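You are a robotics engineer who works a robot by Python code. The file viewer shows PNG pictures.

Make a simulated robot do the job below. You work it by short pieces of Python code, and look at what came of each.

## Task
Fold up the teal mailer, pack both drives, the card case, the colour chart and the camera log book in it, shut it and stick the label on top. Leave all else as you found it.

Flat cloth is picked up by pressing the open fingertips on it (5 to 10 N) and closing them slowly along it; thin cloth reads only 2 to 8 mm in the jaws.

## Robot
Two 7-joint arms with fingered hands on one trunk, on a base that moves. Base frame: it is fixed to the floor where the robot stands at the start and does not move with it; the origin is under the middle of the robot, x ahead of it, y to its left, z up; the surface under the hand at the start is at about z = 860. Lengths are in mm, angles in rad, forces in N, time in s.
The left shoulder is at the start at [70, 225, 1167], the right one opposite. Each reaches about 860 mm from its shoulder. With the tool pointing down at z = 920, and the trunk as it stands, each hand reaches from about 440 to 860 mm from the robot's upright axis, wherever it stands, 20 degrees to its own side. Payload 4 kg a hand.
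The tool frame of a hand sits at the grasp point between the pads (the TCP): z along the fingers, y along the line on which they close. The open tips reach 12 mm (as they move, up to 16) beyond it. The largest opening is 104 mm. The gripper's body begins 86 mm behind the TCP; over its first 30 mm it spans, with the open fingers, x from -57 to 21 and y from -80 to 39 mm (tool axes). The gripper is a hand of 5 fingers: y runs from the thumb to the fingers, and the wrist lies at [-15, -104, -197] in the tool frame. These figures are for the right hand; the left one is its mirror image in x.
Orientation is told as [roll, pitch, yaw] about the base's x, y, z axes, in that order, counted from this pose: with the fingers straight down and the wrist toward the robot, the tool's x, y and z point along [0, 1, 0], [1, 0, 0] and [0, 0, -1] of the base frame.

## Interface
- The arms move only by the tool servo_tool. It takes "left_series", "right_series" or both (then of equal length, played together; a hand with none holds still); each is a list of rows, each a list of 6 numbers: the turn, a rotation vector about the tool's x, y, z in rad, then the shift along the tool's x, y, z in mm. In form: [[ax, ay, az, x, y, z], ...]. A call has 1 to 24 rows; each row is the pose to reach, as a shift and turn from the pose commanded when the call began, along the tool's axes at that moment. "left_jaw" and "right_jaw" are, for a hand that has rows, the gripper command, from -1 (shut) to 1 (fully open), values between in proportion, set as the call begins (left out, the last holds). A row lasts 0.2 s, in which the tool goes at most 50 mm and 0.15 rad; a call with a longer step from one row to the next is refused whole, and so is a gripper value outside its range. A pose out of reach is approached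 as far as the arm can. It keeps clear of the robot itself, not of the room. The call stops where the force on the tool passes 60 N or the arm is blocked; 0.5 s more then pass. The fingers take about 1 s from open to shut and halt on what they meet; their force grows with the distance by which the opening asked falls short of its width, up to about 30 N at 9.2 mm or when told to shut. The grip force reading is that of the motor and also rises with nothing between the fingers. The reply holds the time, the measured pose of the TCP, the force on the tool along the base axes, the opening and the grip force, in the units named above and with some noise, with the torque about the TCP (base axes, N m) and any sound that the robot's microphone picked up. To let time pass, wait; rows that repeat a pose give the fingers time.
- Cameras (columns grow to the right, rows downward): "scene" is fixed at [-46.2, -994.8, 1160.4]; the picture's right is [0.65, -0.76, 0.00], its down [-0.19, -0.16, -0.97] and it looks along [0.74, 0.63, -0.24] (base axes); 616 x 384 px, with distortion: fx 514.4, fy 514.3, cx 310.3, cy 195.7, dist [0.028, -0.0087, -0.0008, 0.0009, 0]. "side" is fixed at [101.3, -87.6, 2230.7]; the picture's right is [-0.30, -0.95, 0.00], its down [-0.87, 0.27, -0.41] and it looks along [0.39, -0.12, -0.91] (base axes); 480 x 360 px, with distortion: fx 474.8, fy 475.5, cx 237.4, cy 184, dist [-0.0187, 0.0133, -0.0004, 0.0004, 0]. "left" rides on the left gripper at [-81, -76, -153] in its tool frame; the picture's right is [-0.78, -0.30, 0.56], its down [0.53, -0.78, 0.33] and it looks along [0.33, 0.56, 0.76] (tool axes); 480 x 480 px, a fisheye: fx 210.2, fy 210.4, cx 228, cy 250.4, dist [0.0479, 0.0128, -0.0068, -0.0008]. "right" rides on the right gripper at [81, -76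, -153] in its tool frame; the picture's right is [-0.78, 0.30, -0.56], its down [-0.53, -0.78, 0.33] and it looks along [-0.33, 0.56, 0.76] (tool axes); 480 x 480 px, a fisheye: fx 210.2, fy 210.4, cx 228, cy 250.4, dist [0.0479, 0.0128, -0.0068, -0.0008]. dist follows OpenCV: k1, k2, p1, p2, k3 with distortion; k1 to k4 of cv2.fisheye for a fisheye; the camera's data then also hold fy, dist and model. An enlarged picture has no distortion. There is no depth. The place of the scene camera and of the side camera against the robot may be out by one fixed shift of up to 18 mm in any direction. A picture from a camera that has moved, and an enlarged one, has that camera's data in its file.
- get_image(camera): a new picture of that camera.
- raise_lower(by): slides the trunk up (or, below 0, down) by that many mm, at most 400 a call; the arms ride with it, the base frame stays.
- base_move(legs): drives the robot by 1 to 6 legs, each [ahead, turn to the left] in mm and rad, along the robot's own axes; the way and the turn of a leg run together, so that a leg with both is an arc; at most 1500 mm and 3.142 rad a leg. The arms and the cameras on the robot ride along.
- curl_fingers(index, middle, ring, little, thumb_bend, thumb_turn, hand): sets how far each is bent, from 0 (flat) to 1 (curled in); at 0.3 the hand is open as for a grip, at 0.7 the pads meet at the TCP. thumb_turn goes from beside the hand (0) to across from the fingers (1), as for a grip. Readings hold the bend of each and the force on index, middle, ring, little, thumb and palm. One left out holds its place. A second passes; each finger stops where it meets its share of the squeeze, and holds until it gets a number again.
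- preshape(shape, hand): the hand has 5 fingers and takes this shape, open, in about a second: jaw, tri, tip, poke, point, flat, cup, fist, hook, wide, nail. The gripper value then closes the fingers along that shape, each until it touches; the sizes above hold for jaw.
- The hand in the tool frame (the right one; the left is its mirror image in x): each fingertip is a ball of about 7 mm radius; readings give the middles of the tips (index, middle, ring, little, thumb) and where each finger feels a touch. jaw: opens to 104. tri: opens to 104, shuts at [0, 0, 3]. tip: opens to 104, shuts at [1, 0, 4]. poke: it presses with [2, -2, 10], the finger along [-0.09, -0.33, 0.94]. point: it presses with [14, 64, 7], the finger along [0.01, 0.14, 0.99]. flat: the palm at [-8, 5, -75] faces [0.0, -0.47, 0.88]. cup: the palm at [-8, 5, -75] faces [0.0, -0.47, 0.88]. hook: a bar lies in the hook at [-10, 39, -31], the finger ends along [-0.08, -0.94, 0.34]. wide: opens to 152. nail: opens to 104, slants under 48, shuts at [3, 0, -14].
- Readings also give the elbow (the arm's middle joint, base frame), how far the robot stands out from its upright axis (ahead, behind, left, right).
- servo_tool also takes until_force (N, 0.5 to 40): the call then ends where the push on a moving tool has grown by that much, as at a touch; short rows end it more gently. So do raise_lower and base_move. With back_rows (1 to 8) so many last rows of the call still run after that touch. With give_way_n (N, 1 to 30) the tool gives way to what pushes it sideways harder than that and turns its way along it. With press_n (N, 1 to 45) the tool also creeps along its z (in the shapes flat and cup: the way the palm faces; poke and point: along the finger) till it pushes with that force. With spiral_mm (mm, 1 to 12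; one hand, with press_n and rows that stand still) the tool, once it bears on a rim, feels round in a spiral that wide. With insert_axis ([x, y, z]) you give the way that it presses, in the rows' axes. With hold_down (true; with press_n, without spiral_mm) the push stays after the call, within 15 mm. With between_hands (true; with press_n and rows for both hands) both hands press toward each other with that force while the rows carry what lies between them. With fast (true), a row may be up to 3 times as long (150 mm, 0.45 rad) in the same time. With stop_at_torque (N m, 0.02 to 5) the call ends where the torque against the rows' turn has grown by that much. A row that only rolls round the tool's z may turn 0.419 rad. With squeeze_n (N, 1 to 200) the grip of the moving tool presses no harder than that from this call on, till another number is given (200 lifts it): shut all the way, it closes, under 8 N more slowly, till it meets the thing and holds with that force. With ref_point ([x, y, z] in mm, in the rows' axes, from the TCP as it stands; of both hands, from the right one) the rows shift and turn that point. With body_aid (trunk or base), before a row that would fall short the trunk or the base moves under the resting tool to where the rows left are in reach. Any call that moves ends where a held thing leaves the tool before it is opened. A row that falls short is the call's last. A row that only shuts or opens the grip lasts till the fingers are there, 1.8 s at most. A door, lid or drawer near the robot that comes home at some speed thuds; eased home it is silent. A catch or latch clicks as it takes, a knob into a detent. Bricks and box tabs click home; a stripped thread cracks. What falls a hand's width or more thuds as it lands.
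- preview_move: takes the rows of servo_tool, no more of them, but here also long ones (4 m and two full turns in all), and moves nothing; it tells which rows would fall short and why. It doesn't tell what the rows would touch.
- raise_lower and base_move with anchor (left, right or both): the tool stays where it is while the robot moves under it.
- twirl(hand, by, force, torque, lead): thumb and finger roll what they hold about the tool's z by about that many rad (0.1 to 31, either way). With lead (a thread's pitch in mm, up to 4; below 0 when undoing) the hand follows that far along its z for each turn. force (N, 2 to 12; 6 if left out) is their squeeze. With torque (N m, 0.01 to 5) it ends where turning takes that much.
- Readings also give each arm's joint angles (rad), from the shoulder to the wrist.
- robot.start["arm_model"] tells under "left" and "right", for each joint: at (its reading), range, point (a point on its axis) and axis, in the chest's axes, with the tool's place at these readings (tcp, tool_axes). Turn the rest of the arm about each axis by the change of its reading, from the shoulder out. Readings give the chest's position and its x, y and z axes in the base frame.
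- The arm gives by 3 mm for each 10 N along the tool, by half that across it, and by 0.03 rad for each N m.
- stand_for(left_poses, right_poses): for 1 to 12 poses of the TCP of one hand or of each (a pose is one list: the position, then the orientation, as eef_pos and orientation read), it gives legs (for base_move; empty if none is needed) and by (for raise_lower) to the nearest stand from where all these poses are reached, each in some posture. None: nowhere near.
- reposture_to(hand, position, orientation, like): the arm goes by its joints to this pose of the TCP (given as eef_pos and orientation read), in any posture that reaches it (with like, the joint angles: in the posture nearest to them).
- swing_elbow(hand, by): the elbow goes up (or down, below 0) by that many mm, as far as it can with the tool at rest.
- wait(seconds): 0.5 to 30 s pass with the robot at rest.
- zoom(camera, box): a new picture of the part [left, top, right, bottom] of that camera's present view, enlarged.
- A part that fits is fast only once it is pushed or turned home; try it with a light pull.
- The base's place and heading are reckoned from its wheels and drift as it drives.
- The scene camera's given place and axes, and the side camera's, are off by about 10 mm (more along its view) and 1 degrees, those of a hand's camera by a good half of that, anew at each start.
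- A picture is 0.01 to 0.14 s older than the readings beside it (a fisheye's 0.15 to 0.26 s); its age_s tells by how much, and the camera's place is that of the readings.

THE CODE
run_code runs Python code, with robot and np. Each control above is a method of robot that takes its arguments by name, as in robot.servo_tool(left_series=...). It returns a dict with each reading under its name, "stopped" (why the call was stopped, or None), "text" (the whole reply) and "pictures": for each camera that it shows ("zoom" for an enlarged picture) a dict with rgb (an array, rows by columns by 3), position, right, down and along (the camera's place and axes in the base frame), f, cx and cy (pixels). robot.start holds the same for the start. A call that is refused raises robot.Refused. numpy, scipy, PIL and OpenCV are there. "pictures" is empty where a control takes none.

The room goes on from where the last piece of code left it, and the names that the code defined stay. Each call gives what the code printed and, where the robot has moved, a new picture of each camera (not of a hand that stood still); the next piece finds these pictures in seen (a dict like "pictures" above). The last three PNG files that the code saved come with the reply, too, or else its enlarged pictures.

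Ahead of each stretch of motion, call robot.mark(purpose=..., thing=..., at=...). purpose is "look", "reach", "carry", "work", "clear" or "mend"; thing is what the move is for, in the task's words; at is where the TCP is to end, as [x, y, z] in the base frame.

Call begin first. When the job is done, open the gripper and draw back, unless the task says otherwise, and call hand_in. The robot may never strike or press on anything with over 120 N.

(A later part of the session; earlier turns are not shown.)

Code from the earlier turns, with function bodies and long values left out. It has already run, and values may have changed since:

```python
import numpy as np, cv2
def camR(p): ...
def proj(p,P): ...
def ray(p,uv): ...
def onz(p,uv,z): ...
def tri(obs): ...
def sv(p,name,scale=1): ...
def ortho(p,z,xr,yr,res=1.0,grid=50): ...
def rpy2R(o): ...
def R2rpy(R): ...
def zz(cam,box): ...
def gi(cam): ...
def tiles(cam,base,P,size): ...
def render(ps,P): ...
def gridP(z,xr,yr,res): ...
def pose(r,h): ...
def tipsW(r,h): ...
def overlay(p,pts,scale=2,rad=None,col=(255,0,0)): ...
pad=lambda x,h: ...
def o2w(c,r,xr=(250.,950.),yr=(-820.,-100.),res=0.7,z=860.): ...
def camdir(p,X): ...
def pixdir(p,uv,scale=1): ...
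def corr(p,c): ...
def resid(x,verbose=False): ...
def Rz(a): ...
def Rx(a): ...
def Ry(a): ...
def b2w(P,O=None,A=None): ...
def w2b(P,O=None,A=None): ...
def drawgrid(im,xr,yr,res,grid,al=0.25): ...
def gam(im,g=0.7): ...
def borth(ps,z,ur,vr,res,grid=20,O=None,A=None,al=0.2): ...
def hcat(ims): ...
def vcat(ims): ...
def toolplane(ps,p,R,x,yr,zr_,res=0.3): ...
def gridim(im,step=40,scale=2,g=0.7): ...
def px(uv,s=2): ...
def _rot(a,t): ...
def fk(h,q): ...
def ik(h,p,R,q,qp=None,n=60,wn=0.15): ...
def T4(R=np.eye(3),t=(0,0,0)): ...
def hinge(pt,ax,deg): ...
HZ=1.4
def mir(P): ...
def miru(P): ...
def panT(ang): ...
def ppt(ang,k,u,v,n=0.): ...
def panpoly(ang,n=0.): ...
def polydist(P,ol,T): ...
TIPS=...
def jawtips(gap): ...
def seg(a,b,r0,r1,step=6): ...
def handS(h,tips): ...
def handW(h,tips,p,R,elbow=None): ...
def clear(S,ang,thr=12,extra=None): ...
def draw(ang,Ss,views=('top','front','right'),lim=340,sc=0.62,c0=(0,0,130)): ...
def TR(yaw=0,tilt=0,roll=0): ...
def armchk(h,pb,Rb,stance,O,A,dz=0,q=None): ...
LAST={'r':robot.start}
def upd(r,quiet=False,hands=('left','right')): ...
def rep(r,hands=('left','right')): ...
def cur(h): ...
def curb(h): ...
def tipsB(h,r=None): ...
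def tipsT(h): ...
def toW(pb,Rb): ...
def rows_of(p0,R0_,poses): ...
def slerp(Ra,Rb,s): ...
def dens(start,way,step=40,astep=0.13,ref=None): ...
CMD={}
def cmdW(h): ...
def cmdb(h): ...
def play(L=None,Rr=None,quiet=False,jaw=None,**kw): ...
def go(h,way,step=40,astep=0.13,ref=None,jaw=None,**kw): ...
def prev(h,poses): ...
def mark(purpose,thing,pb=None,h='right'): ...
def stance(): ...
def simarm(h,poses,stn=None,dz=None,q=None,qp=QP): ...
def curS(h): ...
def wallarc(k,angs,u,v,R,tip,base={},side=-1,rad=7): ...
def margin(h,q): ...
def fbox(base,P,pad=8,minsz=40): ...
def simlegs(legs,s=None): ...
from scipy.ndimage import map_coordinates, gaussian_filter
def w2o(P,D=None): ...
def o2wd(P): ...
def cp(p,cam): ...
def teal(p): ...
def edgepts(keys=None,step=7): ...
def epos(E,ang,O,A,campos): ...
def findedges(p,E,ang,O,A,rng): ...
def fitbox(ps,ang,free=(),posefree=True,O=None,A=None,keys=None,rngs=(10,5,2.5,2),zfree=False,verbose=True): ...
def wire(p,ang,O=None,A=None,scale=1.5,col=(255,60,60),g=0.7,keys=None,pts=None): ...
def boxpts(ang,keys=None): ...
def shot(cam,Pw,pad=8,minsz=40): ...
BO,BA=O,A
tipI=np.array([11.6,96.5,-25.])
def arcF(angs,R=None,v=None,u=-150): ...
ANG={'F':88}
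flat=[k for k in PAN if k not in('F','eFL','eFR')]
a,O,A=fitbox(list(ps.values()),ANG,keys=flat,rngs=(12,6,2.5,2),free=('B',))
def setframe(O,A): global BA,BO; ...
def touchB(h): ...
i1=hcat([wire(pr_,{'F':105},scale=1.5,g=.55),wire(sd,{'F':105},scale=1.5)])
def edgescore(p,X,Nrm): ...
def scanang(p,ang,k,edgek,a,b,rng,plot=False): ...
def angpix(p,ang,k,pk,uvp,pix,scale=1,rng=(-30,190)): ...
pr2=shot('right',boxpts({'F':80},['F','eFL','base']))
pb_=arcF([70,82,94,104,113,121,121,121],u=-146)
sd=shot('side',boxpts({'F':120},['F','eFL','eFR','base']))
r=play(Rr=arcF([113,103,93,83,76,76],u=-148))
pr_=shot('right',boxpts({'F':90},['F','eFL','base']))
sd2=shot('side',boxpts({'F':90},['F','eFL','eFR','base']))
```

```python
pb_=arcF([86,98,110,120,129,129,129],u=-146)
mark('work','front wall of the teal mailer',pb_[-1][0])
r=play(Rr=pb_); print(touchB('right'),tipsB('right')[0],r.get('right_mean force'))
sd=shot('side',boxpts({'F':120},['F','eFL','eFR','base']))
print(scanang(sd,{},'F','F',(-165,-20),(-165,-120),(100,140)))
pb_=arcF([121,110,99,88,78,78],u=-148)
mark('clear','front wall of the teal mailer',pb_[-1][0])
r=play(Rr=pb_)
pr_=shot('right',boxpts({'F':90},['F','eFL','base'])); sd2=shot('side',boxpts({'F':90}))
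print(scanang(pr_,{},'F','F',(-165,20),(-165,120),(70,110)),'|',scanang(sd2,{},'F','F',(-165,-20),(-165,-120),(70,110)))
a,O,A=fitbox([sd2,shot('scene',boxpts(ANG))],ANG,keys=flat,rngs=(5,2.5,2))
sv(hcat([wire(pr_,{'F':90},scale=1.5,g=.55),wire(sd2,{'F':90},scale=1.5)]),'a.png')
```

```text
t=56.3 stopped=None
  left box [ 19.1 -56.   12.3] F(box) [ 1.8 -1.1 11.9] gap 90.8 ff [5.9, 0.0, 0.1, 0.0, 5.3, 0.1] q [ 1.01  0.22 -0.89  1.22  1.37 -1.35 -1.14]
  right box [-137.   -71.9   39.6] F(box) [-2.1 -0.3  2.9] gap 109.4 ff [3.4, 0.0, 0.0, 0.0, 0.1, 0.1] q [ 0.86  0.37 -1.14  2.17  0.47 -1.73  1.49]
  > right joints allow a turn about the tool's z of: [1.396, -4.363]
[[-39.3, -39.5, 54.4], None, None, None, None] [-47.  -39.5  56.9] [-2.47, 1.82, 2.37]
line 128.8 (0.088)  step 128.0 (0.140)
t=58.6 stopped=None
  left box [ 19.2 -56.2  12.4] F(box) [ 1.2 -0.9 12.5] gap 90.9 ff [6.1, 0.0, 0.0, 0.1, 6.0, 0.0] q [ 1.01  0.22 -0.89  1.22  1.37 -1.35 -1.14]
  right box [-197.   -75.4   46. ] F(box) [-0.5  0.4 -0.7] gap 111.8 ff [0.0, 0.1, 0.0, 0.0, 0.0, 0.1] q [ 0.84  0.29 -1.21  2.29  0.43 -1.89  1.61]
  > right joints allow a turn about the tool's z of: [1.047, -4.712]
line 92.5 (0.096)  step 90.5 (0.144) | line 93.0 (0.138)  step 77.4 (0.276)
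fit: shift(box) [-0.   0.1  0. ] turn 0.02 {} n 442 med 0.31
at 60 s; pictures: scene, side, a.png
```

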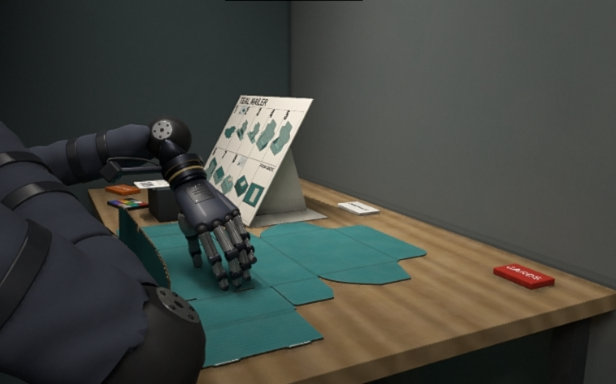

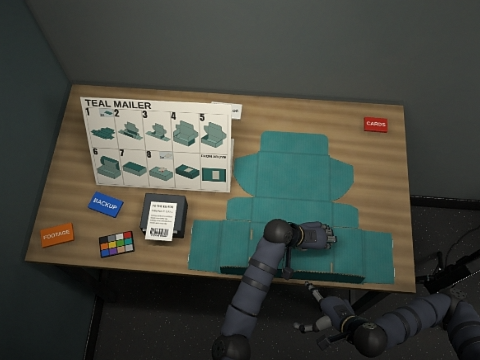

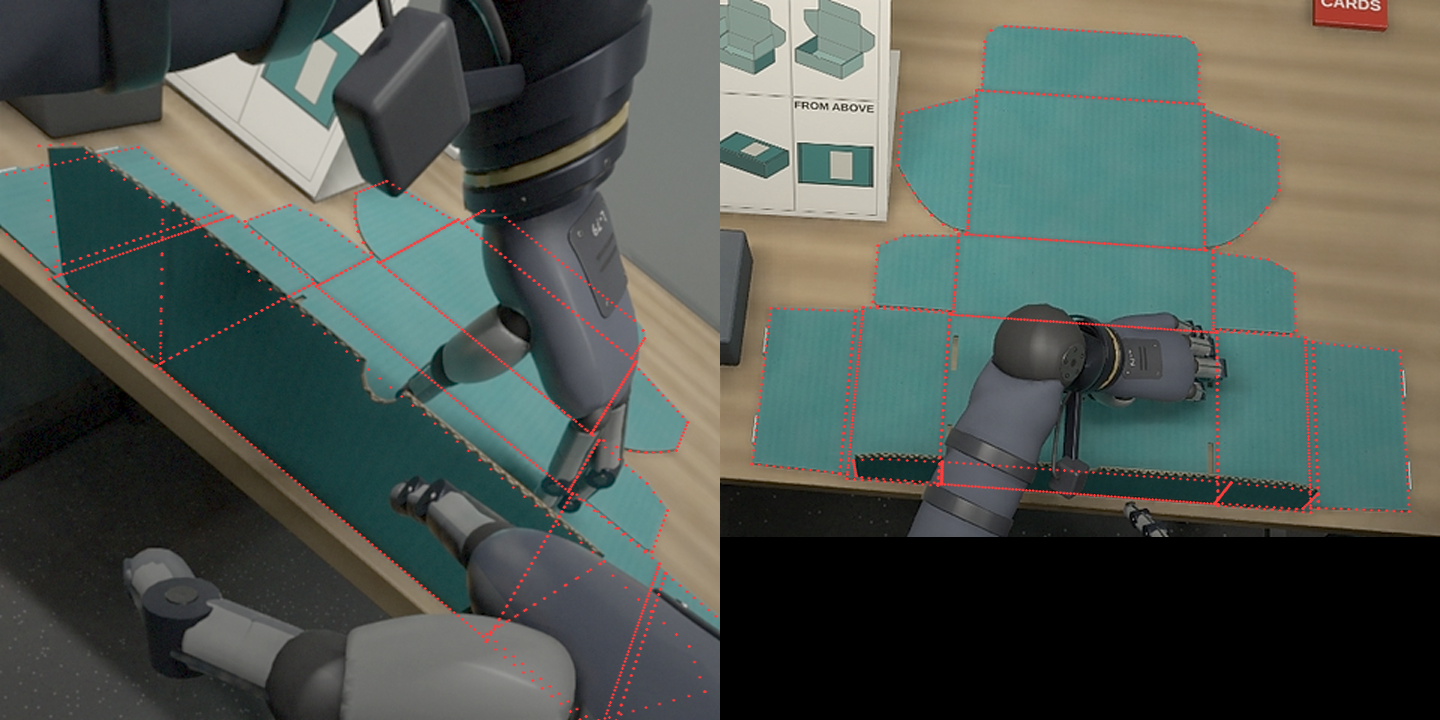

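```python
setframe(O,A); ANG={'F':92.7}
tipsP=tipsT('right'); tipsP[0]=tipI
RH=TR(-88,1.3,12); tl=TIPS['jaw']*[-1,1,1]; zc=2.8+7-(tl@RH.T)[:,2].min(); ph=np.array([-22,48,zc])
SlH=handW('left',TIPS['jaw'],ph,RH,simarm('left',[(ph,RH)])[0][2])
for B,lid in((90,0),(110,0),(126,0),(126,-15),(126,-25)): print(B,lid,clear(SlH,{**ANG,'B':B,'lid':lid},10)[:7])
RE=TR(90,0,0)
def tp(x,R=None,tip=None): 
    R=RE if R is None else R; return (np.array(x,float)-R@(tipI if tip is None else tip),R)
wayR=[tp([-125,-90,85],TR(28,-4,12)),tp([-105,-190,115],TR(50,-3,8)),tp([20,-235,80],TR(75,0,3)),tp([130,-222,30],RE),(*tp([135,-216,11],RE),15)]
pR=dens(cmdb('right'),wayR,step=45,astep=0.14,ref=tipI)
p0,R0l=curb('left'); wayL=[(p0+[0,0,10],R0l,8),(ph+[0,0,12],RH,25),(ph+[0,0,2],RH,6)]
pL=dens(cmdb('left'),wayL); print(len(pR),len(pL))
print(prev('right',pR)); print(prev('left',pL))
o=simarm('right',pR)
for i,((p,R),(q,e,el)) in enumerate(zip(pR,o)):
    Sl=handW('left',TIPS['jaw'],*pL[min(i,len(pL)-1)])
    print(i,np.array2string(q,precision=2),round(e,1),el,clear(handW('right',tipsP,p,R,el),ANG,15,Sl)[:3])
for B,R in((0,RE),(20,RE),(45,TR(93)),(70,TR(97)),(90,TR(100)),(126,TR(100))):
    x=ppt({'B':B},'B',146,-108 if B>10 else -150,-8.4); x[2]=max(x[2],7); p,R=tp(x,R)
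    print(B,clear(handW('right',tipsP,p,R),{**ANG,'B':B,'eBR':10},10,SlH)[:6])
sv(draw({**ANG,'B':126,'lid':-15},[SlH,handW('right',tipsP,p,R)],c0=(0,-40,130),lim=380),'a.png')
```

```text
90 0 [(0.0, 'thumb_tip', 'base'), (0.4, 'index_tip', 'base'), (3.0, 'middle_tip', 'base')]
110 0 [(0.0, 'thumb_tip', 'base'), (0.4, 'index_tip', 'base'), (3.0, 'middle_tip', 'base')]
126 0 [(-35.9, 'wrist', 'fL'), (-30.4, 'wrist', 'lid'), (-14.7, 'fore', 'fL'), (-14.0, 'palm', 'lid'), (-9.8, 'little', 'lid'), (-4.5, 'wrist', 'tuck'), (0.0, 'thumb_tip', 'base')]
126 -15 [(-7.9, 'wrist', 'fL'), (-4.7, 'fore', 'fL'), (-2.2, 'wrist', 'lid'), (0.0, 'thumb_tip', 'base'), (0.4, 'index_tip', 'base'), (0.8, 'little', 'lid'), (1.2, 'palm', 'lid')]
126 -25 [(0.0, 'thumb_tip', 'base'), (0.4, 'index_tip', 'base'), (3.0, 'middle_tip', 'base'), (7.4, 'little', 'lid'), (8.8, 'palm', 'lid'), (9.3, 'little', 'B')]
15 9
right hand would fall short: row 3, 4, 5, 6 (row 3: joint 4 at its end (1 is at the shoulder); short by 43.0 mm and 0.122 rad; another posture of the arm reaches the last pose; with body_aid the robot looks for a place from which the rows are in reach)
right fingertips at the last pose, as now bent (base frame): [[479.0, -584.0, 866.0], [462.0, -688.0, 899.0], [474.0, -696.0, 904.0], [485.0, -701.0, 907.0], [378.0, -657.0, 875.0]]
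every row is in reach
left fingertips at the last pose, as now bent (base frame): [[412.0, -325.0, 868.0], [426.0, -337.0, 872.0], [440.0, -343.0, 879.0], [452.0, -343.0, 901.0], [454.0, -223.0, 870.0]]
0 [ 0.82  0.38 -1.16  2.4   0.48 -1.89  1.51] 0.0 [-141.8 -444.   100.9] []
1 [ 0.81  0.48 -1.1   2.49  0.56 -1.87  1.41] 10.6 [-141.8 -477.6  107.1] []
2 [ 0.75  0.68 -0.94  2.49  0.72 -1.74  1.21] 55.8 [-153.  -542.8  121.9] []
3 [ 0.66  0.88 -0.74  2.49  0.91 -1.59  0.97] 71.4 [-177.4 -605.9  143.7] []
4 [ 0.54  1.08 -0.52  2.49  1.13 -1.42  0.71] 55.0 [-208.1 -658.8  175.6] []
5 [ 0.45  1.12 -0.42  2.43  1.22 -1.31  0.41] 0.0 [-222.9 -671.8  178.9] []
6 [ 0.41  1.1  -0.36  2.27  1.32 -1.28  0.11] 0.0 [-226.8 -671.6  173.5] []
7 [ 0.43  1.05 -0.33  2.09  1.4  -1.3  -0.17] 0.0 [-221.3 -661.   161.9] []
8 [ 0.49  0.98 -0.34  1.9   1.46 -1.36 -0.43] 0.0 [-208.6 -643.2  150.5] []
9 [ 0.57  0.89 -0.37  1.73  1.44 -1.42 -0.59] 0.0 [-190.8 -617.   139. ] []
10 [ 0.66  0.81 -0.4   1.55  1.42 -1.46 -0.76] 0.0 [-171.9 -589.8  134.4] []
11 [ 0.75  0.72 -0.43  1.35  1.4  -1.5  -0.93] 0.0 [-151.7 -560.8  136.5] []
12 [ 0.86  0.64 -0.46  1.11  1.37 -1.52 -1.12] 0.0 [-130.2 -528.4  146.2] []
13 [ 0.86  0.61 -0.45  1.08  1.34 -1.52 -1.14] 0.0 [-130.  -522.3  142.8] []
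14 [ 0.86  0.59 -0.44  1.05  1.33 -1.51 -1.16] 0.0 [-129.6 -516.1  139.8] [(9.6, 'index_tip', 'eBR')]
0 [(-7.5, 'index_tip', 'eBR'), (-2.1, 'index', 'eBR'), (5.5, 'thumb_tip', 'iR')]
20 [(-8.5, 'index', 'B'), (-6.1, 'index', 'eBR'), (-4.1, 'index_tip', 'B'), (1.7, 'little', 'fR'), (3.0, 'index_tip', 'eBR'), (3.8, 'middle', 'eBR')]
45 [(-11.4, 'ring', 'fR'), (-9.3, 'index', 'B'), (-7.8, 'index', 'eBR'), (-7.6, 'palm', 'fR'), (-3.0, 'index_tip', 'B'), (-1.3, 'middle', 'fR')]
70 [(-9.0, 'index', 'fR'), (-4.5, 'index', 'eBR'), (-4.2, 'index', 'B'), (-2.8, 'palm', 'fR'), (-1.2, 'index_tip', 'B'), (1.6, 'index', 'lid')]
90 [(-0.0, 'index_tip', 'B'), (0.6, 'index', 'B'), (1.3, 'index', 'eBR'), (2.8, 'index', 'fR'), (4.7, 'index', 'lid'), (5.5, 'index_tip', 'eBR')]
126 [(-0.0, 'index_tip', 'B'), (5.0, 'index', 'B'), (6.4, 'index', 'eBR'), (7.0, 'index_tip', 'eBR')]
at 63 s; pictures: scene, side, a.png
```

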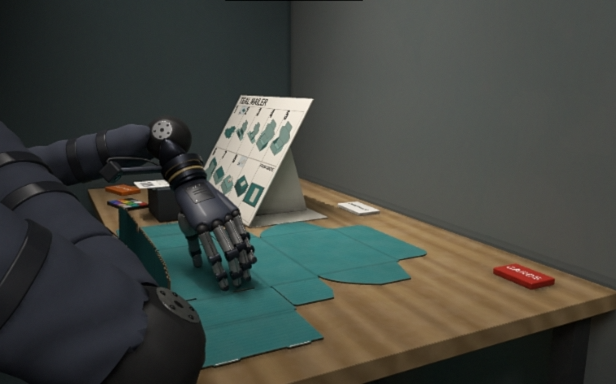

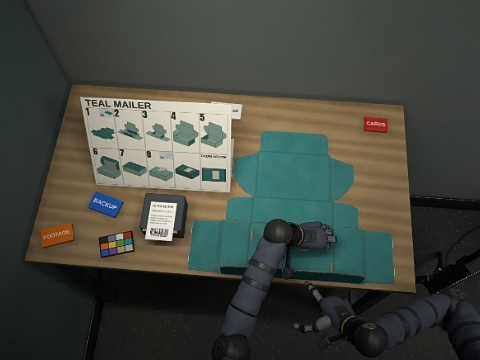

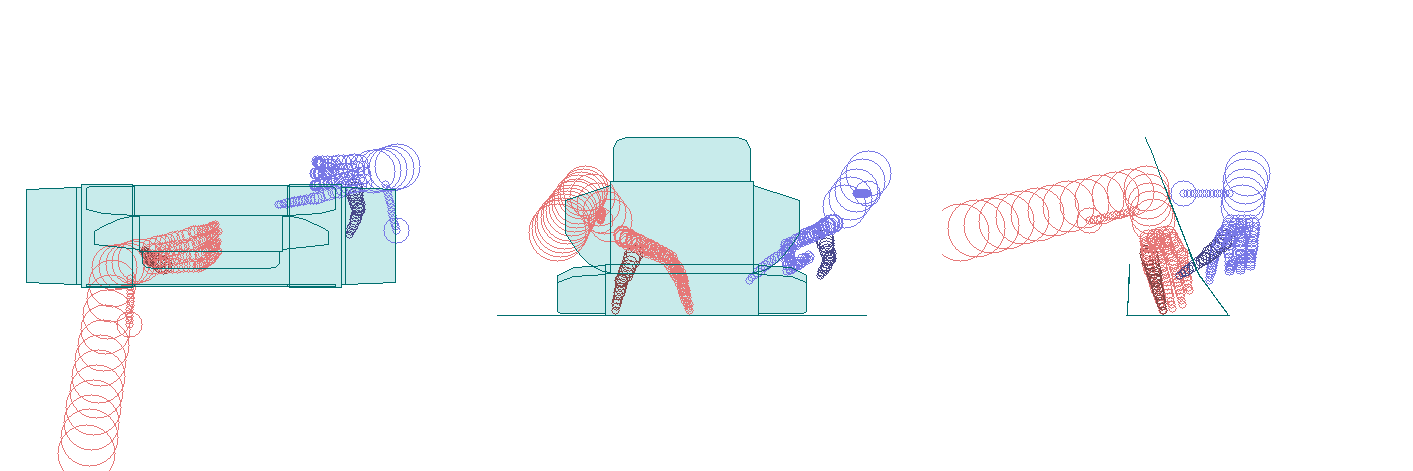

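```python
wayR=[tp([-112,-48,105],TR(18,-4,13)),tp([-70,-75,140],TR(24,-4,10)),tp([10,-130,145],TR(40,-3,6)),tp([85,-190,100],TR(65,0,3)),tp([130,-216,35],RE),(*tp([135,-214,11],RE),14)]
pR=dens(cmdb('right'),wayR,step=45,astep=0.14,ref=tipI)
wayL=[(p0+[0,0,10],R0l,10),(ph+[0,0,12],RH,30),(ph+[0,0,1.5],RH,6)]
pL=dens(cmdb('left'),wayL); print(len(pR),len(pL))
print(prev('right',pR))
o=simarm('right',pR)
for i,((p,R),(q,e,el)) in enumerate(zip(pR,o)):
    Sl=handW('left',TIPS['jaw'],*pL[min(i,len(pL)-1)])
    print(i,np.array2string(q,precision=2),round(e,1),el,clear(handW('right',tipsP,p,R,el),ANG,22,Sl)[:3])
```

```text
17 8
every row is in reach
right fingertips at the last pose, as now bent (base frame): [[480.0, -582.0, 866.0], [463.0, -686.0, 899.0], [475.0, -694.0, 904.0], [486.0, -699.0, 907.0], [379.0, -655.0, 875.0]]
0 [ 0.88  0.27 -1.18  2.32  0.47 -1.96  1.6 ] 0.0 [-136.8 -404.2  107.1] [(21.8, 'index_tip', 'F')]
1 [ 0.97  0.27 -1.2   2.35  0.56 -1.99  1.66] 2.4 [-120.3 -398.6  131.5] []
2 [ 1.03  0.36 -1.13  2.36  0.69 -1.94  1.58] 0.0 [-105.7 -425.6  154.8] []
3 [ 1.08  0.45 -1.07  2.35  0.8  -1.89  1.47] 0.0 [ -97.8 -452.4  174.1] []
4 [ 1.04  0.58 -0.97  2.34  0.86 -1.78  1.26] 0.0 [-105.6 -497.   173.9] []
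5 [ 0.98  0.68 -0.85  2.29  0.92 -1.7   1.02] 0.0 [-118.2 -531.3  170.1] []
6 [ 0.92  0.75 -0.74  2.22  1.   -1.63  0.78] 0.0 [-130.4 -555.4  167.1] []
7 [ 0.82  0.8  -0.63  2.14  1.05 -1.54  0.53] 0.0 [-147.2 -575.7  156.8] []
8 [ 0.75  0.82 -0.55  2.04  1.12 -1.47  0.28] 0.0 [-159.4 -587.2  149.3] []
9 [ 0.71  0.82 -0.48  1.92  1.19 -1.43  0.02] 0.0 [-165.7 -590.8  143.9] []
10 [ 0.7   0.81 -0.44  1.78  1.26 -1.42 -0.23] 0.0 [-166.  -587.9  140.5] []
11 [ 0.71  0.77 -0.42  1.64  1.3  -1.44 -0.45] 0.0 [-161.6 -577.   136.4] []
12 [ 0.74  0.73 -0.43  1.49  1.33 -1.46 -0.67] 0.0 [-153.6 -563.   135.6] []
13 [ 0.8   0.68 -0.44  1.32  1.35 -1.5  -0.88] 0.0 [-142.4 -545.7  138.8] []
14 [ 0.87  0.63 -0.46  1.12  1.36 -1.53 -1.1 ] 0.0 [-128.4 -524.7  146.8] []
15 [ 0.86  0.61 -0.45  1.08  1.34 -1.52 -1.13] 0.0 [-129.  -519.7  142.9] [(17.4, 'index_tip', 'eBR')]
16 [ 0.86  0.59 -0.44  1.05  1.32 -1.51 -1.16] 0.0 [-129.4 -514.6  139.4] [(7.9, 'index_tip', 'eBR'), (19.1, 'index', 'eBR'), (19.8, 'thumb_tip', 'iR')]
at 65 s; pictures: scene, side
```

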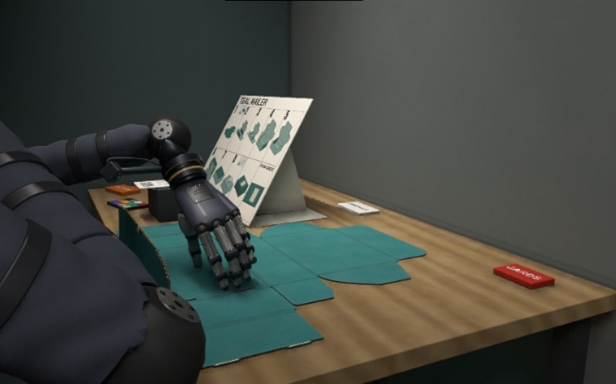

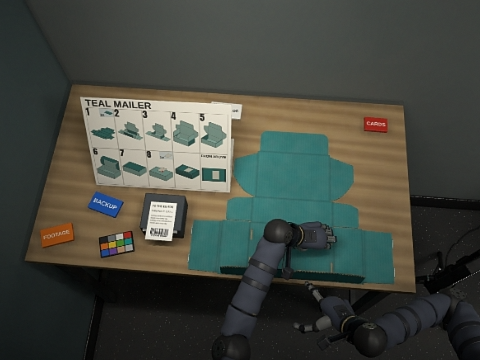

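```python
mark('reach','back wall of the teal mailer',pR[-1][0])
pL=dens(cmdb('left'),[(p0+[0,0,10],R0l,14),(ph+[0,0,13],RH,30),(ph+[0,0,3],RH,6)])
r=play(pL,pR); print(tipsB('left'),tipsB('right')[0])
mark('work','base of the teal mailer',ph,'left')
r=upd(robot.servo_tool(left_series=[[0]*6]*5,press_n=18,hold_down=True)); CMD.pop('left',None)
print(r['left_bend'],touchB('left'))
mark('reach','back wall of the teal mailer',tp([135,-212,7])[0])
r=go('right',[tp([135,-212,3])],step=1.5,until_force=1.5)
print(tipsB('right')[0],touchB('right'),r['right_bend'])
```

```text
t=69.7 stopped=None
  left box [-22.3  51.1  14.4] F(box) [ 0.4 -0.3 -0.5] gap 96.8 ff [0.1, 0.1, 0.0, 0.1, 0.0, 0.0] q [ 0.96  0.45 -0.8   1.32  1.49 -1.46 -1.34]
  right box [ 144.3 -311.7  -19.8] F(box) [ 0.  -0.6  0.2] gap 110.8 ff [1.1, 0.1, 0.0, 0.0, 0.1, 0.0] q [ 1.03  0.75 -0.94  1.05  1.7  -1.28 -1.14]
  > left joints allow a turn about the tool's z of: [1.92, -3.142]
  > right joints allow a turn about the tool's z of: [3.665, -0.698]
[[-25.6  -8.7  11. ]
 [ -8.5  -8.2  13.8]
 [  6.9  -8.4  21.5]
 [ 18.6  -3.3  43. ]
 [-23.6 110.5  11.5]] [ 133.  -214.4    5.5]
t=71.3 stopped=None
  left box [-21.1  50.   12.5] F(box) [-5.   2.6 17.9] gap 102.4 ff [0.9, 9.6, 0.0, 0.0, 7.6, 0.0] q [ 0.95  0.44 -0.8   1.3   1.49 -1.45 -1.36]
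  right box [ 142.9 -311.6  -18.4] F(box) [ 1.  -1.1 -0.9] gap 112.2 ff [0.0, 0.0, 0.1, 0.0, 0.0, 0.0] q [ 1.03  0.76 -0.94  1.05  1.7  -1.28 -1.14]
  > left joints allow a turn about the tool's z of: [1.92, -3.142]
[0.3, 0.3, 0.3, 0.3, 0.28, 0.97] [[-24.1, -9.0, 3.5], [-9.5, -10.7, 3.3], None, None, [-22.4, 109.1, 4.1]]
t=73.0 stopped=stopped in row 5 (right hand): the force on the tool changed by as much as was asked; the commanded pose now lies on the row's line, as far along as the tool got
  left box [-20.8  49.7  12.3] F(box) [-4.7 -0.  16.9] gap 94.6 ff [6.7, 3.6, 0.1, 0.0, 6.9, 0.0] q [ 0.95  0.44 -0.8   1.3   1.49 -1.45 -1.35]
  right box [ 143.3 -311.3  -20.4] F(box) [-0.2 -0.4  2.7] gap 110.6 ff [2.7, 0.1, 0.1, 0.0, 0.0, 0.1] q [ 1.02  0.75 -0.93  1.03  1.71 -1.28 -1.16]
  > right joints allow a turn about the tool's z of: [3.665, -0.698]
  > stopped in row 5 (right hand): the force on the tool changed by as much as was asked; the commanded pose now lies on the row's line, as far along as the tool got
[ 131.4 -215.8    4.4] [[132.3, -215.5, -1.4], None, None, None, None] [0.0, 1.0, 1.0, 1.0, 0.4, 0.33]
at 73 s; pictures: scene, right, left, side
```

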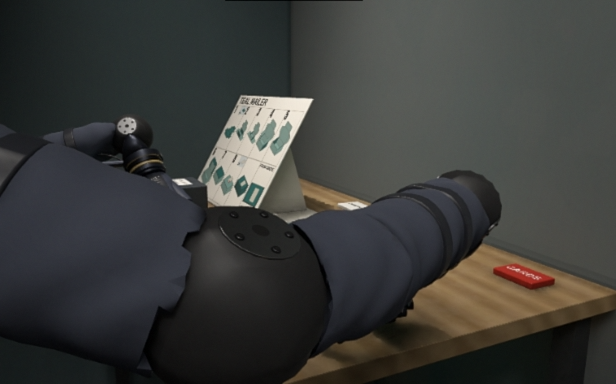

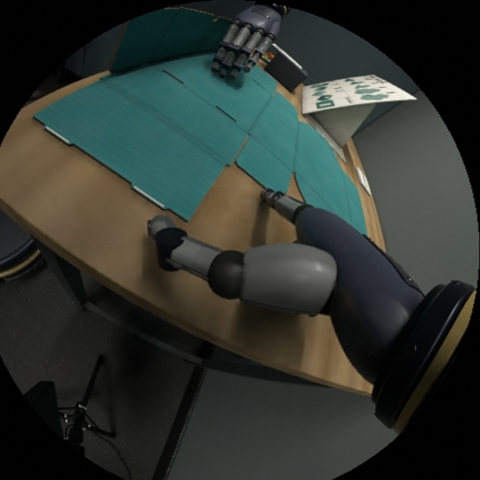

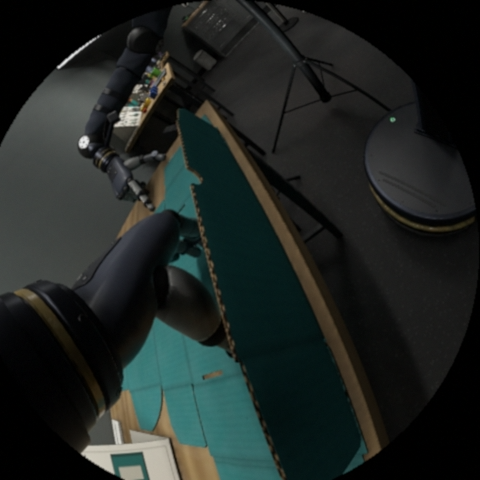

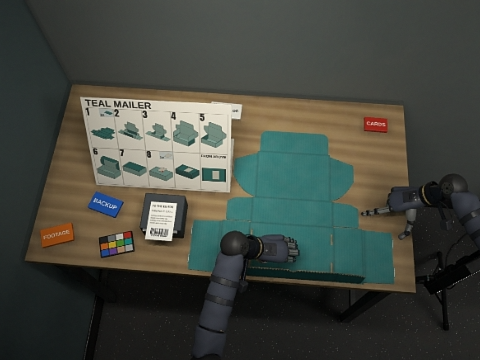

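```python
sd=shot('side',boxpts(ANG)); a,O,A=fitbox([sd],ANG,keys=flat,rngs=(5,2.5,2))
pr_=shot('right',boxpts(ANG,['eBR'])); fitbox([pr_],ANG,keys=['eBR','fR','oR','iR'],rngs=(5,2.5,2),zfree=True)
i0=wire(pr_,ANG,scale=1.5,pts=tipsB('right')[0])
p,R=curb('right')
mark('work','back wall of the teal mailer',p+[3,12,1])
r=go('right',[(p+[1,3,1.2],R,3.5),(p+[3,15,1.2],R,1.5)],until_force=4.5)
print(tipsB('right')[0],touchB('right'),r['right_bend'],r['right_fingertips'][0])
pr_=shot('right',tipsW(r,'right')[[0]],10,70)
sv(hcat([i0,wire(pr_,ANG,scale=1.5,pts=tipsB('right')[0])]),'a.png')
```

```text
fit: shift(box) [ 0.  -0.3  0. ] turn 0.03 {} n 247 med 0.29
fit: shift(box) [ 1.5  0.6 -1.3] turn 0.22 {} n 39 med 0.17
t=78.9 stopped=None
  left box [-20.7  50.1  11.7] F(box) [-3.8 -0.3 17.5] gap 94.8 ff [10.2, 0.1, 0.0, 0.1, 8.8, 0.1] q [ 0.95  0.44 -0.8   1.3   1.49 -1.45 -1.35]
  right box [ 147.8 -297.2  -16.1] F(box) [-0.4 -0.4  1.6] gap 111.9 ff [1.8, 0.1, 0.0, 0.0, 0.1, 0.0] q [ 1.04  0.71 -0.94  1.    1.69 -1.28 -1.15]
  > right joints allow a turn about the tool's z of: [3.665, -0.524]
[ 135.9 -199.4   10.7] [[136.2, -199.3, 4.9], None, None, None, None] [0.0, 1.0, 1.0, 1.0, 0.4, 0.33] [11.6, 98.0, -26.3]
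at 80 s; pictures: scene, right, side, a.png
```

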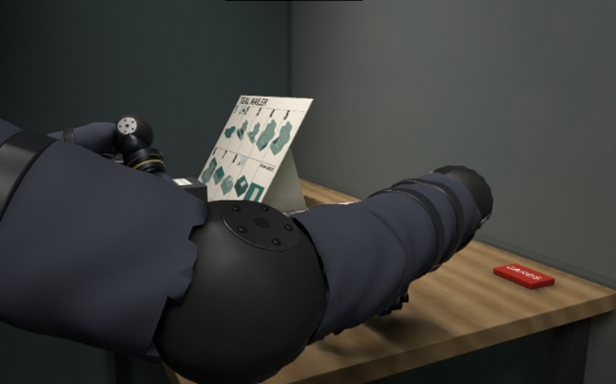

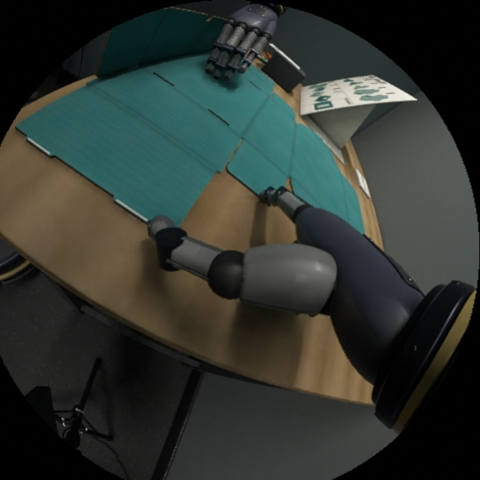

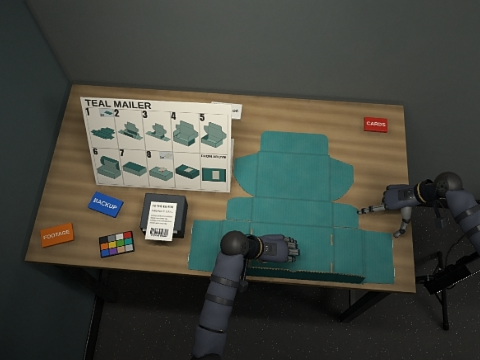

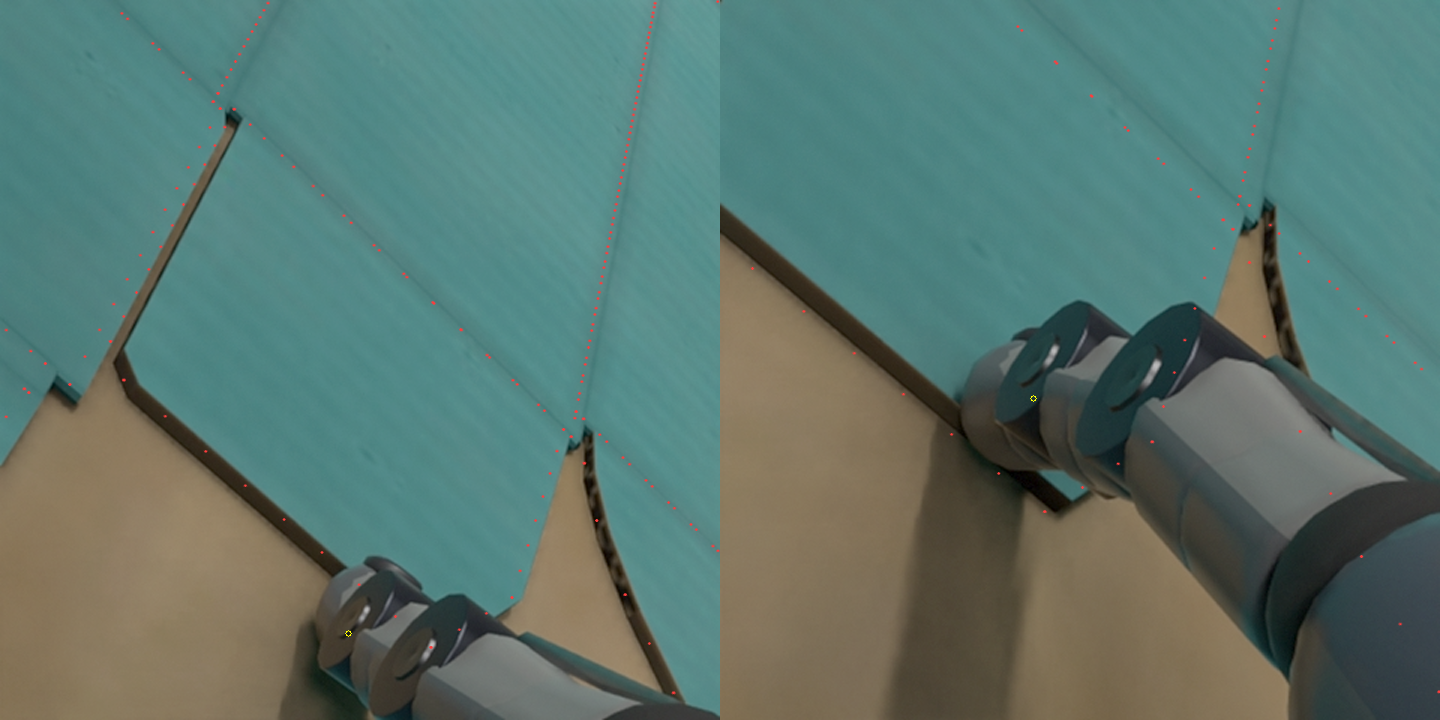

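```python
p,R=cmdb('right')
mark('mend','back wall of the teal mailer',p+[-6,14,0])
r=go('right',[(p,R),(p,R),(p+[-6,16,0],R,4)],press_n=3.5)
print(tipsB('right')[0],touchB('right'),r['right_bend'],r['right_fingertips'][0],r['right_wrist_torque'],r['right_finger forces'])
```

```text
t=82.0 stopped=None
  left box [-20.3  49.   11.5] F(box) [-3.1  0.9 19. ] gap 95.0 ff [11.0, 0.0, 0.0, 0.1, 9.2, 0.0] q [ 0.95  0.44 -0.79  1.3   1.5  -1.45 -1.35]
  right box [ 142.3 -280.6  -19.2] F(box) [-0.3 -0.6  2.1] gap 110.3 ff [1.6, 0.0, 0.0, 0.0, 0.1, 0.0] q [ 1.03  0.7  -0.94  1.04  1.68 -1.25 -1.11]
  > right joints allow a turn about the tool's z of: [3.491, -0.698]
[ 128.5 -183.5    9.8] [[128.8, -183.8, 4.3], None, None, None, None] [0.0, 1.0, 1.0, 1.0, 0.4, 0.33] [14.3, 97.6, -27.2] [0.18, -0.05, -0.02] [1.6, 0.0, 0.0, 0.0, 0.1, 0.0]
at 82 s; pictures: scene, right, side
```

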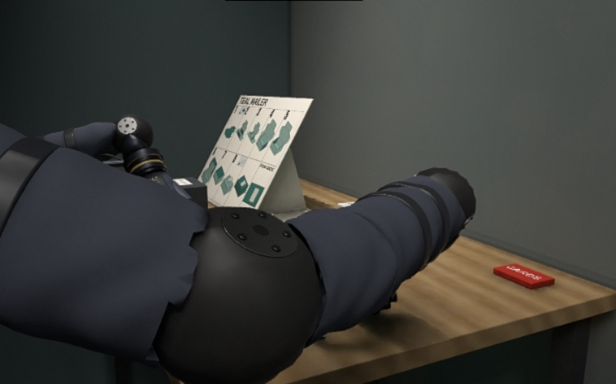

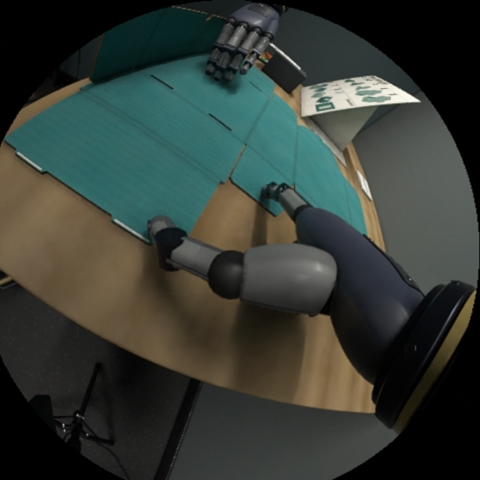

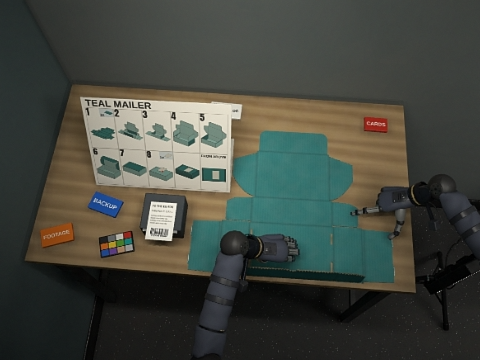

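```python
p,R=curb('left')
mark('clear','base of the teal mailer',p+[0,0,22],'left')
CMD.pop('left',None); r=go('left',[(p+[0,0,22],R)],step=12,quiet=True)
p,R=cmdb('right')
mark('work','teal mailer',p+[0,-195,0])
r=go('right',[(p,R),(p,R),(p,R),(p+[0,-15,0],R,4)],press_n=5)
print(tipsB('right')[0],touchB('right'),r['right_bend'],r['right_fingertips'][0],r['right_wrist_torque'],r['right_finger forces'])
sd=shot('side',boxpts(ANG)); a,O,A=fitbox([sd],ANG,keys=flat,rngs=(18,10,5,2.5,2))
```

```text
t=86.6 stopped=None
  left box [-20.4  51.5  28.3] F(box) [0.7 0.8 0.5] gap 98.2 ff [0.0, 0.0, 0.0, 0.1, 0.0, 0.1] q [ 0.98  0.45 -0.79  1.32  1.5  -1.48 -1.32]
  right box [ 142.1 -292.7  -17.9] F(box) [-0.9  1.   6.3] gap 111.3 ff [6.2, 0.0, 0.0, 0.0, 0.0, 0.1] q [ 1.02  0.73 -0.92  1.05  1.69 -1.27 -1.13]
  > right joints allow a turn about the tool's z of: [3.665, -0.698]
[ 130.9 -197.2    7.7] [[131.7, -197.1, 3.2], None, None, None, None] [0.0, 1.0, 1.0, 1.0, 0.4, 0.32] [11.1, 96.1, -23.5] [0.53, -0.18, 0.11] [6.2, 0.0, 0.0, 0.0, 0.0, 0.1]
fit: shift(box) [  2.9 -12.9   0. ] turn 0.28 {} n 244 med 0.36
at 87 s; pictures: scene, right, left, side, 260_zoom.png
```

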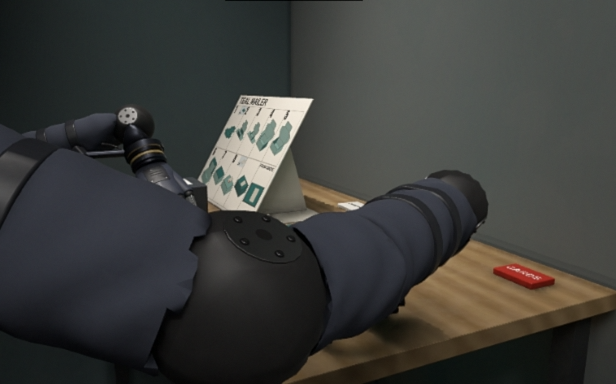

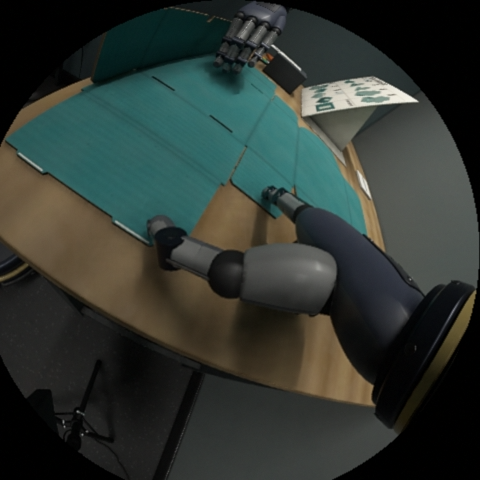

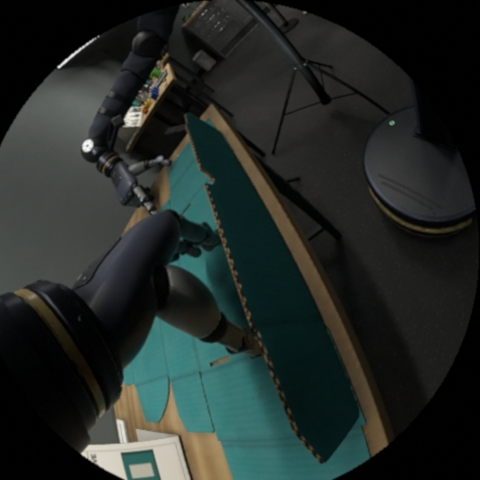

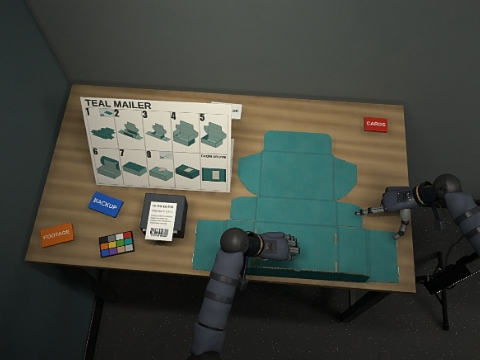

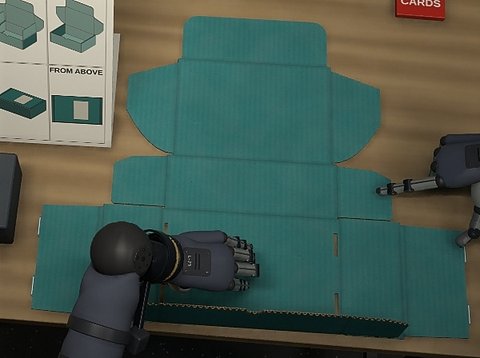

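```python
setframe(O,A)
TBW=[np.array(x) for x in ([228.2,-595.1,860.],[642.3,425.7,860.],[513.1,-751.7,860.],[796.2,-866.2,860.])]
def edges():
    a,b,c,d=[w2b(w2o(x)) for x in TBW]
    fu=lambda v:a[0]+(b[0]-a[0])*(v-a[1])/(b[1]-a[1]); rv=lambda u:c[1]+(d[1]-c[1])*(u-c[0])/(d[0]-c[0]); return fu,rv
fu,rv=edges(); print('front edge u at v=0,-170',fu(0),fu(-170),'right edge v at u=130',rv(130))
sh=rv(130)+200.8-22; print(sh)
pl,Rl=cmdb('left'); pr,Rr=cmdb('right')
l1=np.array([-22,48,13.5]); d=np.array([0,sh,0.])
mark('work','teal mailer',pr+d)
go('left',[(l1,Rl)],step=9,quiet=True)
ss=np.r_[0,0,0,0.02,0.06,np.linspace(0.14,0.94,9),0.985,1,1]
pl,Rl=cmdb('left')
print(prev('right',[(pr+d*s,Rr) for s in ss]))
r=play([(pl+d*s,Rl) for s in ss],[(pr+d*s,Rr) for s in ss],press_n=4.5)
Og=b2w(d); sd=shot('side',b2w(np.vstack(list(panpoly(ANG).values())),Og,BA)); a,O,A=fitbox([sd],ANG,O=Og,keys=flat,rngs=(25,18,10,5,2.5,2))
sv(wire(sd,ANG,O,A,2),'a.png')
```

```text
front edge u at v=0,-170 -96.59085555517568 -98.90493979509566 right edge v at u=130 -347.9000829639502
-169.10008296395017
every row is in reach
right fingertips at the last pose, as now bent (base frame): [[425.0, -721.0, 867.0], [408.0, -827.0, 899.0], [420.0, -835.0, 904.0], [431.0, -839.0, 908.0], [322.0, -796.0, 877.0]]
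t=92.9 stopped=None
  left box [ -20.1 -120.1   11.3] F(box) [0.2 1.4 5.4] gap 99.9 ff [1.2, 1.8, 0.1, 0.0, 2.0, 0.0] q [ 0.94  0.16 -0.94  1.41  1.27 -1.33 -1.  ]
  right box [ 139.2 -449.4  -23.7] F(box) [-0.3  1.3  4.4] gap 111.2 ff [4.7, 0.0, 0.0, 0.0, 0.1, 0.0] q [ 0.93  0.93 -0.79  0.9   1.81 -1.42 -1.46]
  > left joints allow a turn about the tool's z of: [2.269, -1.92]
  > right joints allow a turn about the tool's z of: [4.189, -0.524]
fit: shift(box) [-1.9 80.3  0. ] turn -2.07 {} n 42 med 0.54
at 93 s; pictures: scene, right, left, side, a.png
```

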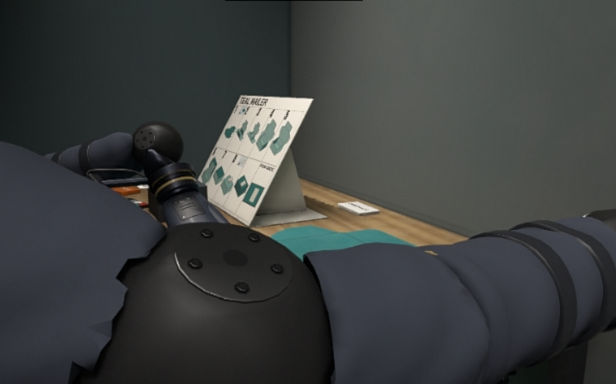

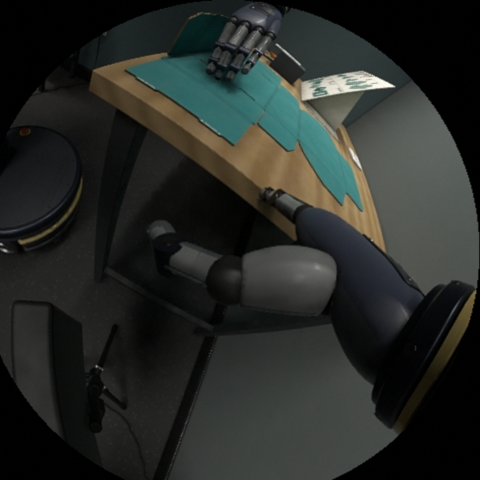

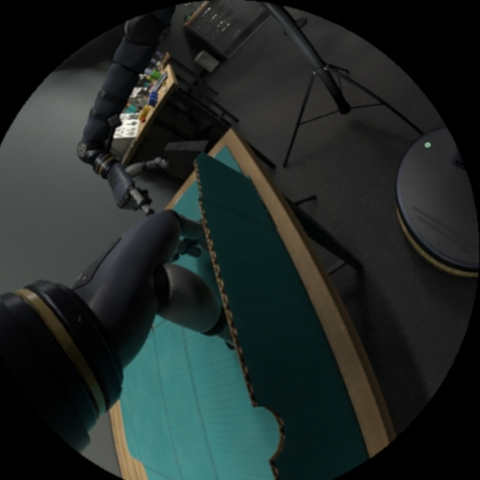

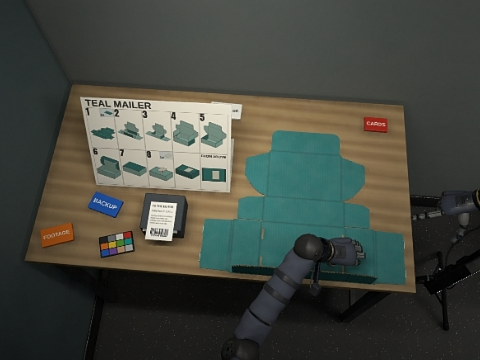

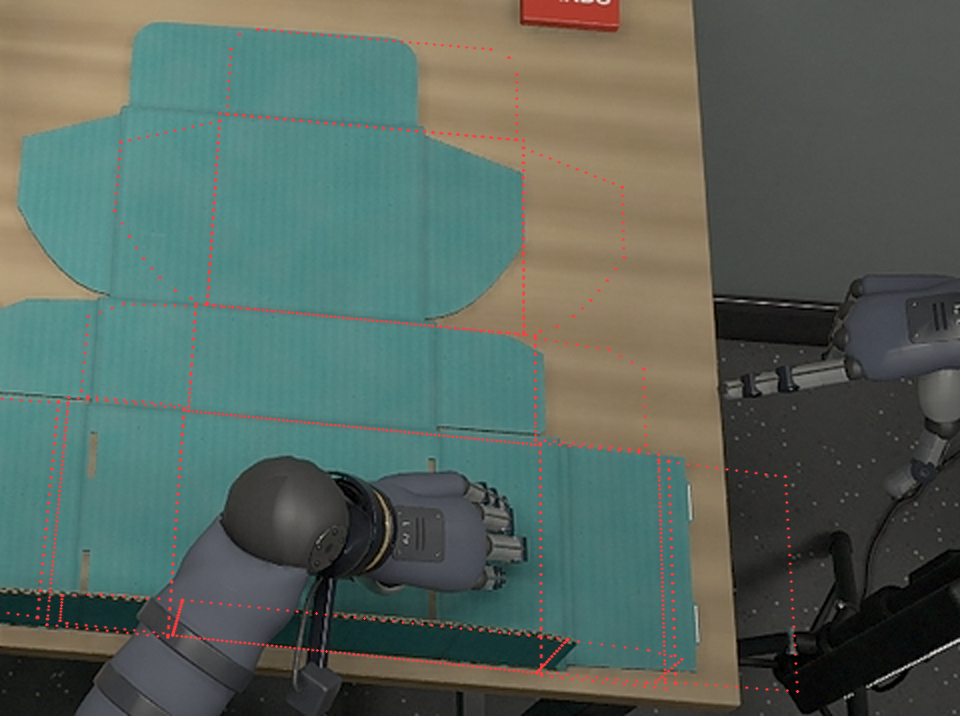

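```python
sd=shot('side',boxpts(ANG),20); a,O,A=fitbox([sd],ANG,O=b2w([0,-10,0]),keys=flat,rngs=(15,10,5,2.5,2)); setframe(O,A)
CMD.clear(); pl,Rl=curb('left'); pr,Rr=curb('right'); t0=tipsB('right')[0]; print(t0,tipsB('left'))
RE=TR(92,0,0)
pR=dens(cmdb('right'),[tp(t0+[0,3,22],RE),tp([112,-150,30],RE),(*tp([108,-128,14],RE),14)],step=42,ref=tipI)
pL=dens(cmdb('left'),[(pl+[4,0,18],Rl)],step=10)
Sl=handW('left',TIPS['jaw'],*pL[-1])
print([clear(handW('right',tipsP,p,R),ANG,25,Sl)[:2] for p,R in pR[-3:]])
mark('mend','teal mailer',pR[-1][0])
play(pL,pR)
p,R=cmdb('right')
r=upd(robot.servo_tool(right_series=[[0]*6]*3,press_n=6)); CMD.pop('right',None); print(tipsB('right')[0],touchB('right'))
```

```text
fit: shift(box) [  0.6 -10.2   0. ] turn -0.90 {} n 257 med 0.35
[ 132.9 -333.1    1. ] [[ -22.2 -158.5    8.3]
 [  -5.2 -158.9   11.4]
 [  10.7 -159.3   18.8]
 [  22.2 -154.    40.4]
 [ -21.4  -38.2    9.9]]
[[(20.2, 'index_tip', 'eBR')], [(12.2, 'index_tip', 'eBR'), (17.5, 'index_tip', 'B')], [(4.2, 'index_tip', 'eBR'), (5.0, 'index_tip', 'B')]]
t=95.8 stopped=None
  left box [ -17.1 -101.4   29.2] F(box) [ 0.3  0.  -1.5] gap 101.9 ff [0.0, 0.1, 0.0, 0.0, 0.0, 0.0] q [ 0.97  0.15 -0.93  1.41  1.28 -1.36 -0.98]
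  right box [ 121.5 -223.7  -14.3] F(box) [0.5 0.5 2.7] gap 111.4 ff [2.3, 0.0, 0.1, 0.1, 0.0, 0.0] q [ 0.99  0.69 -0.89  1.16  1.59 -1.28 -1.02]
  > left joints allow a turn about the tool's z of: [2.269, -2.094]
  > right joints allow a turn about the tool's z of: [3.84, -0.873]
t=96.8 stopped=None
  left box [ -17.3 -101.8   29.4] F(box) [-0.8  0.4  0.1] gap 101.9 ff [0.0, 0.0, 0.0, 0.0, 0.0, 0.0] q [ 0.97  0.15 -0.93  1.41  1.28 -1.36 -0.98]
  right box [ 121.1 -224.1  -16.3] F(box) [ 1.7 -0.3  5.2] gap 111.9 ff [5.3, 0.0, 0.0, 0.0, 0.0, 0.0] q [ 0.99  0.69 -0.89  1.16  1.6  -1.27 -1.02]
  > right joints allow a turn about the tool's z of: [3.84, -0.873]
[ 105.1 -128.3    7.8] [[104.3, -128.7, 2.9], None, None, None, None]
at 97 s; pictures: scene, right, left, side, 267_zoom.png
```

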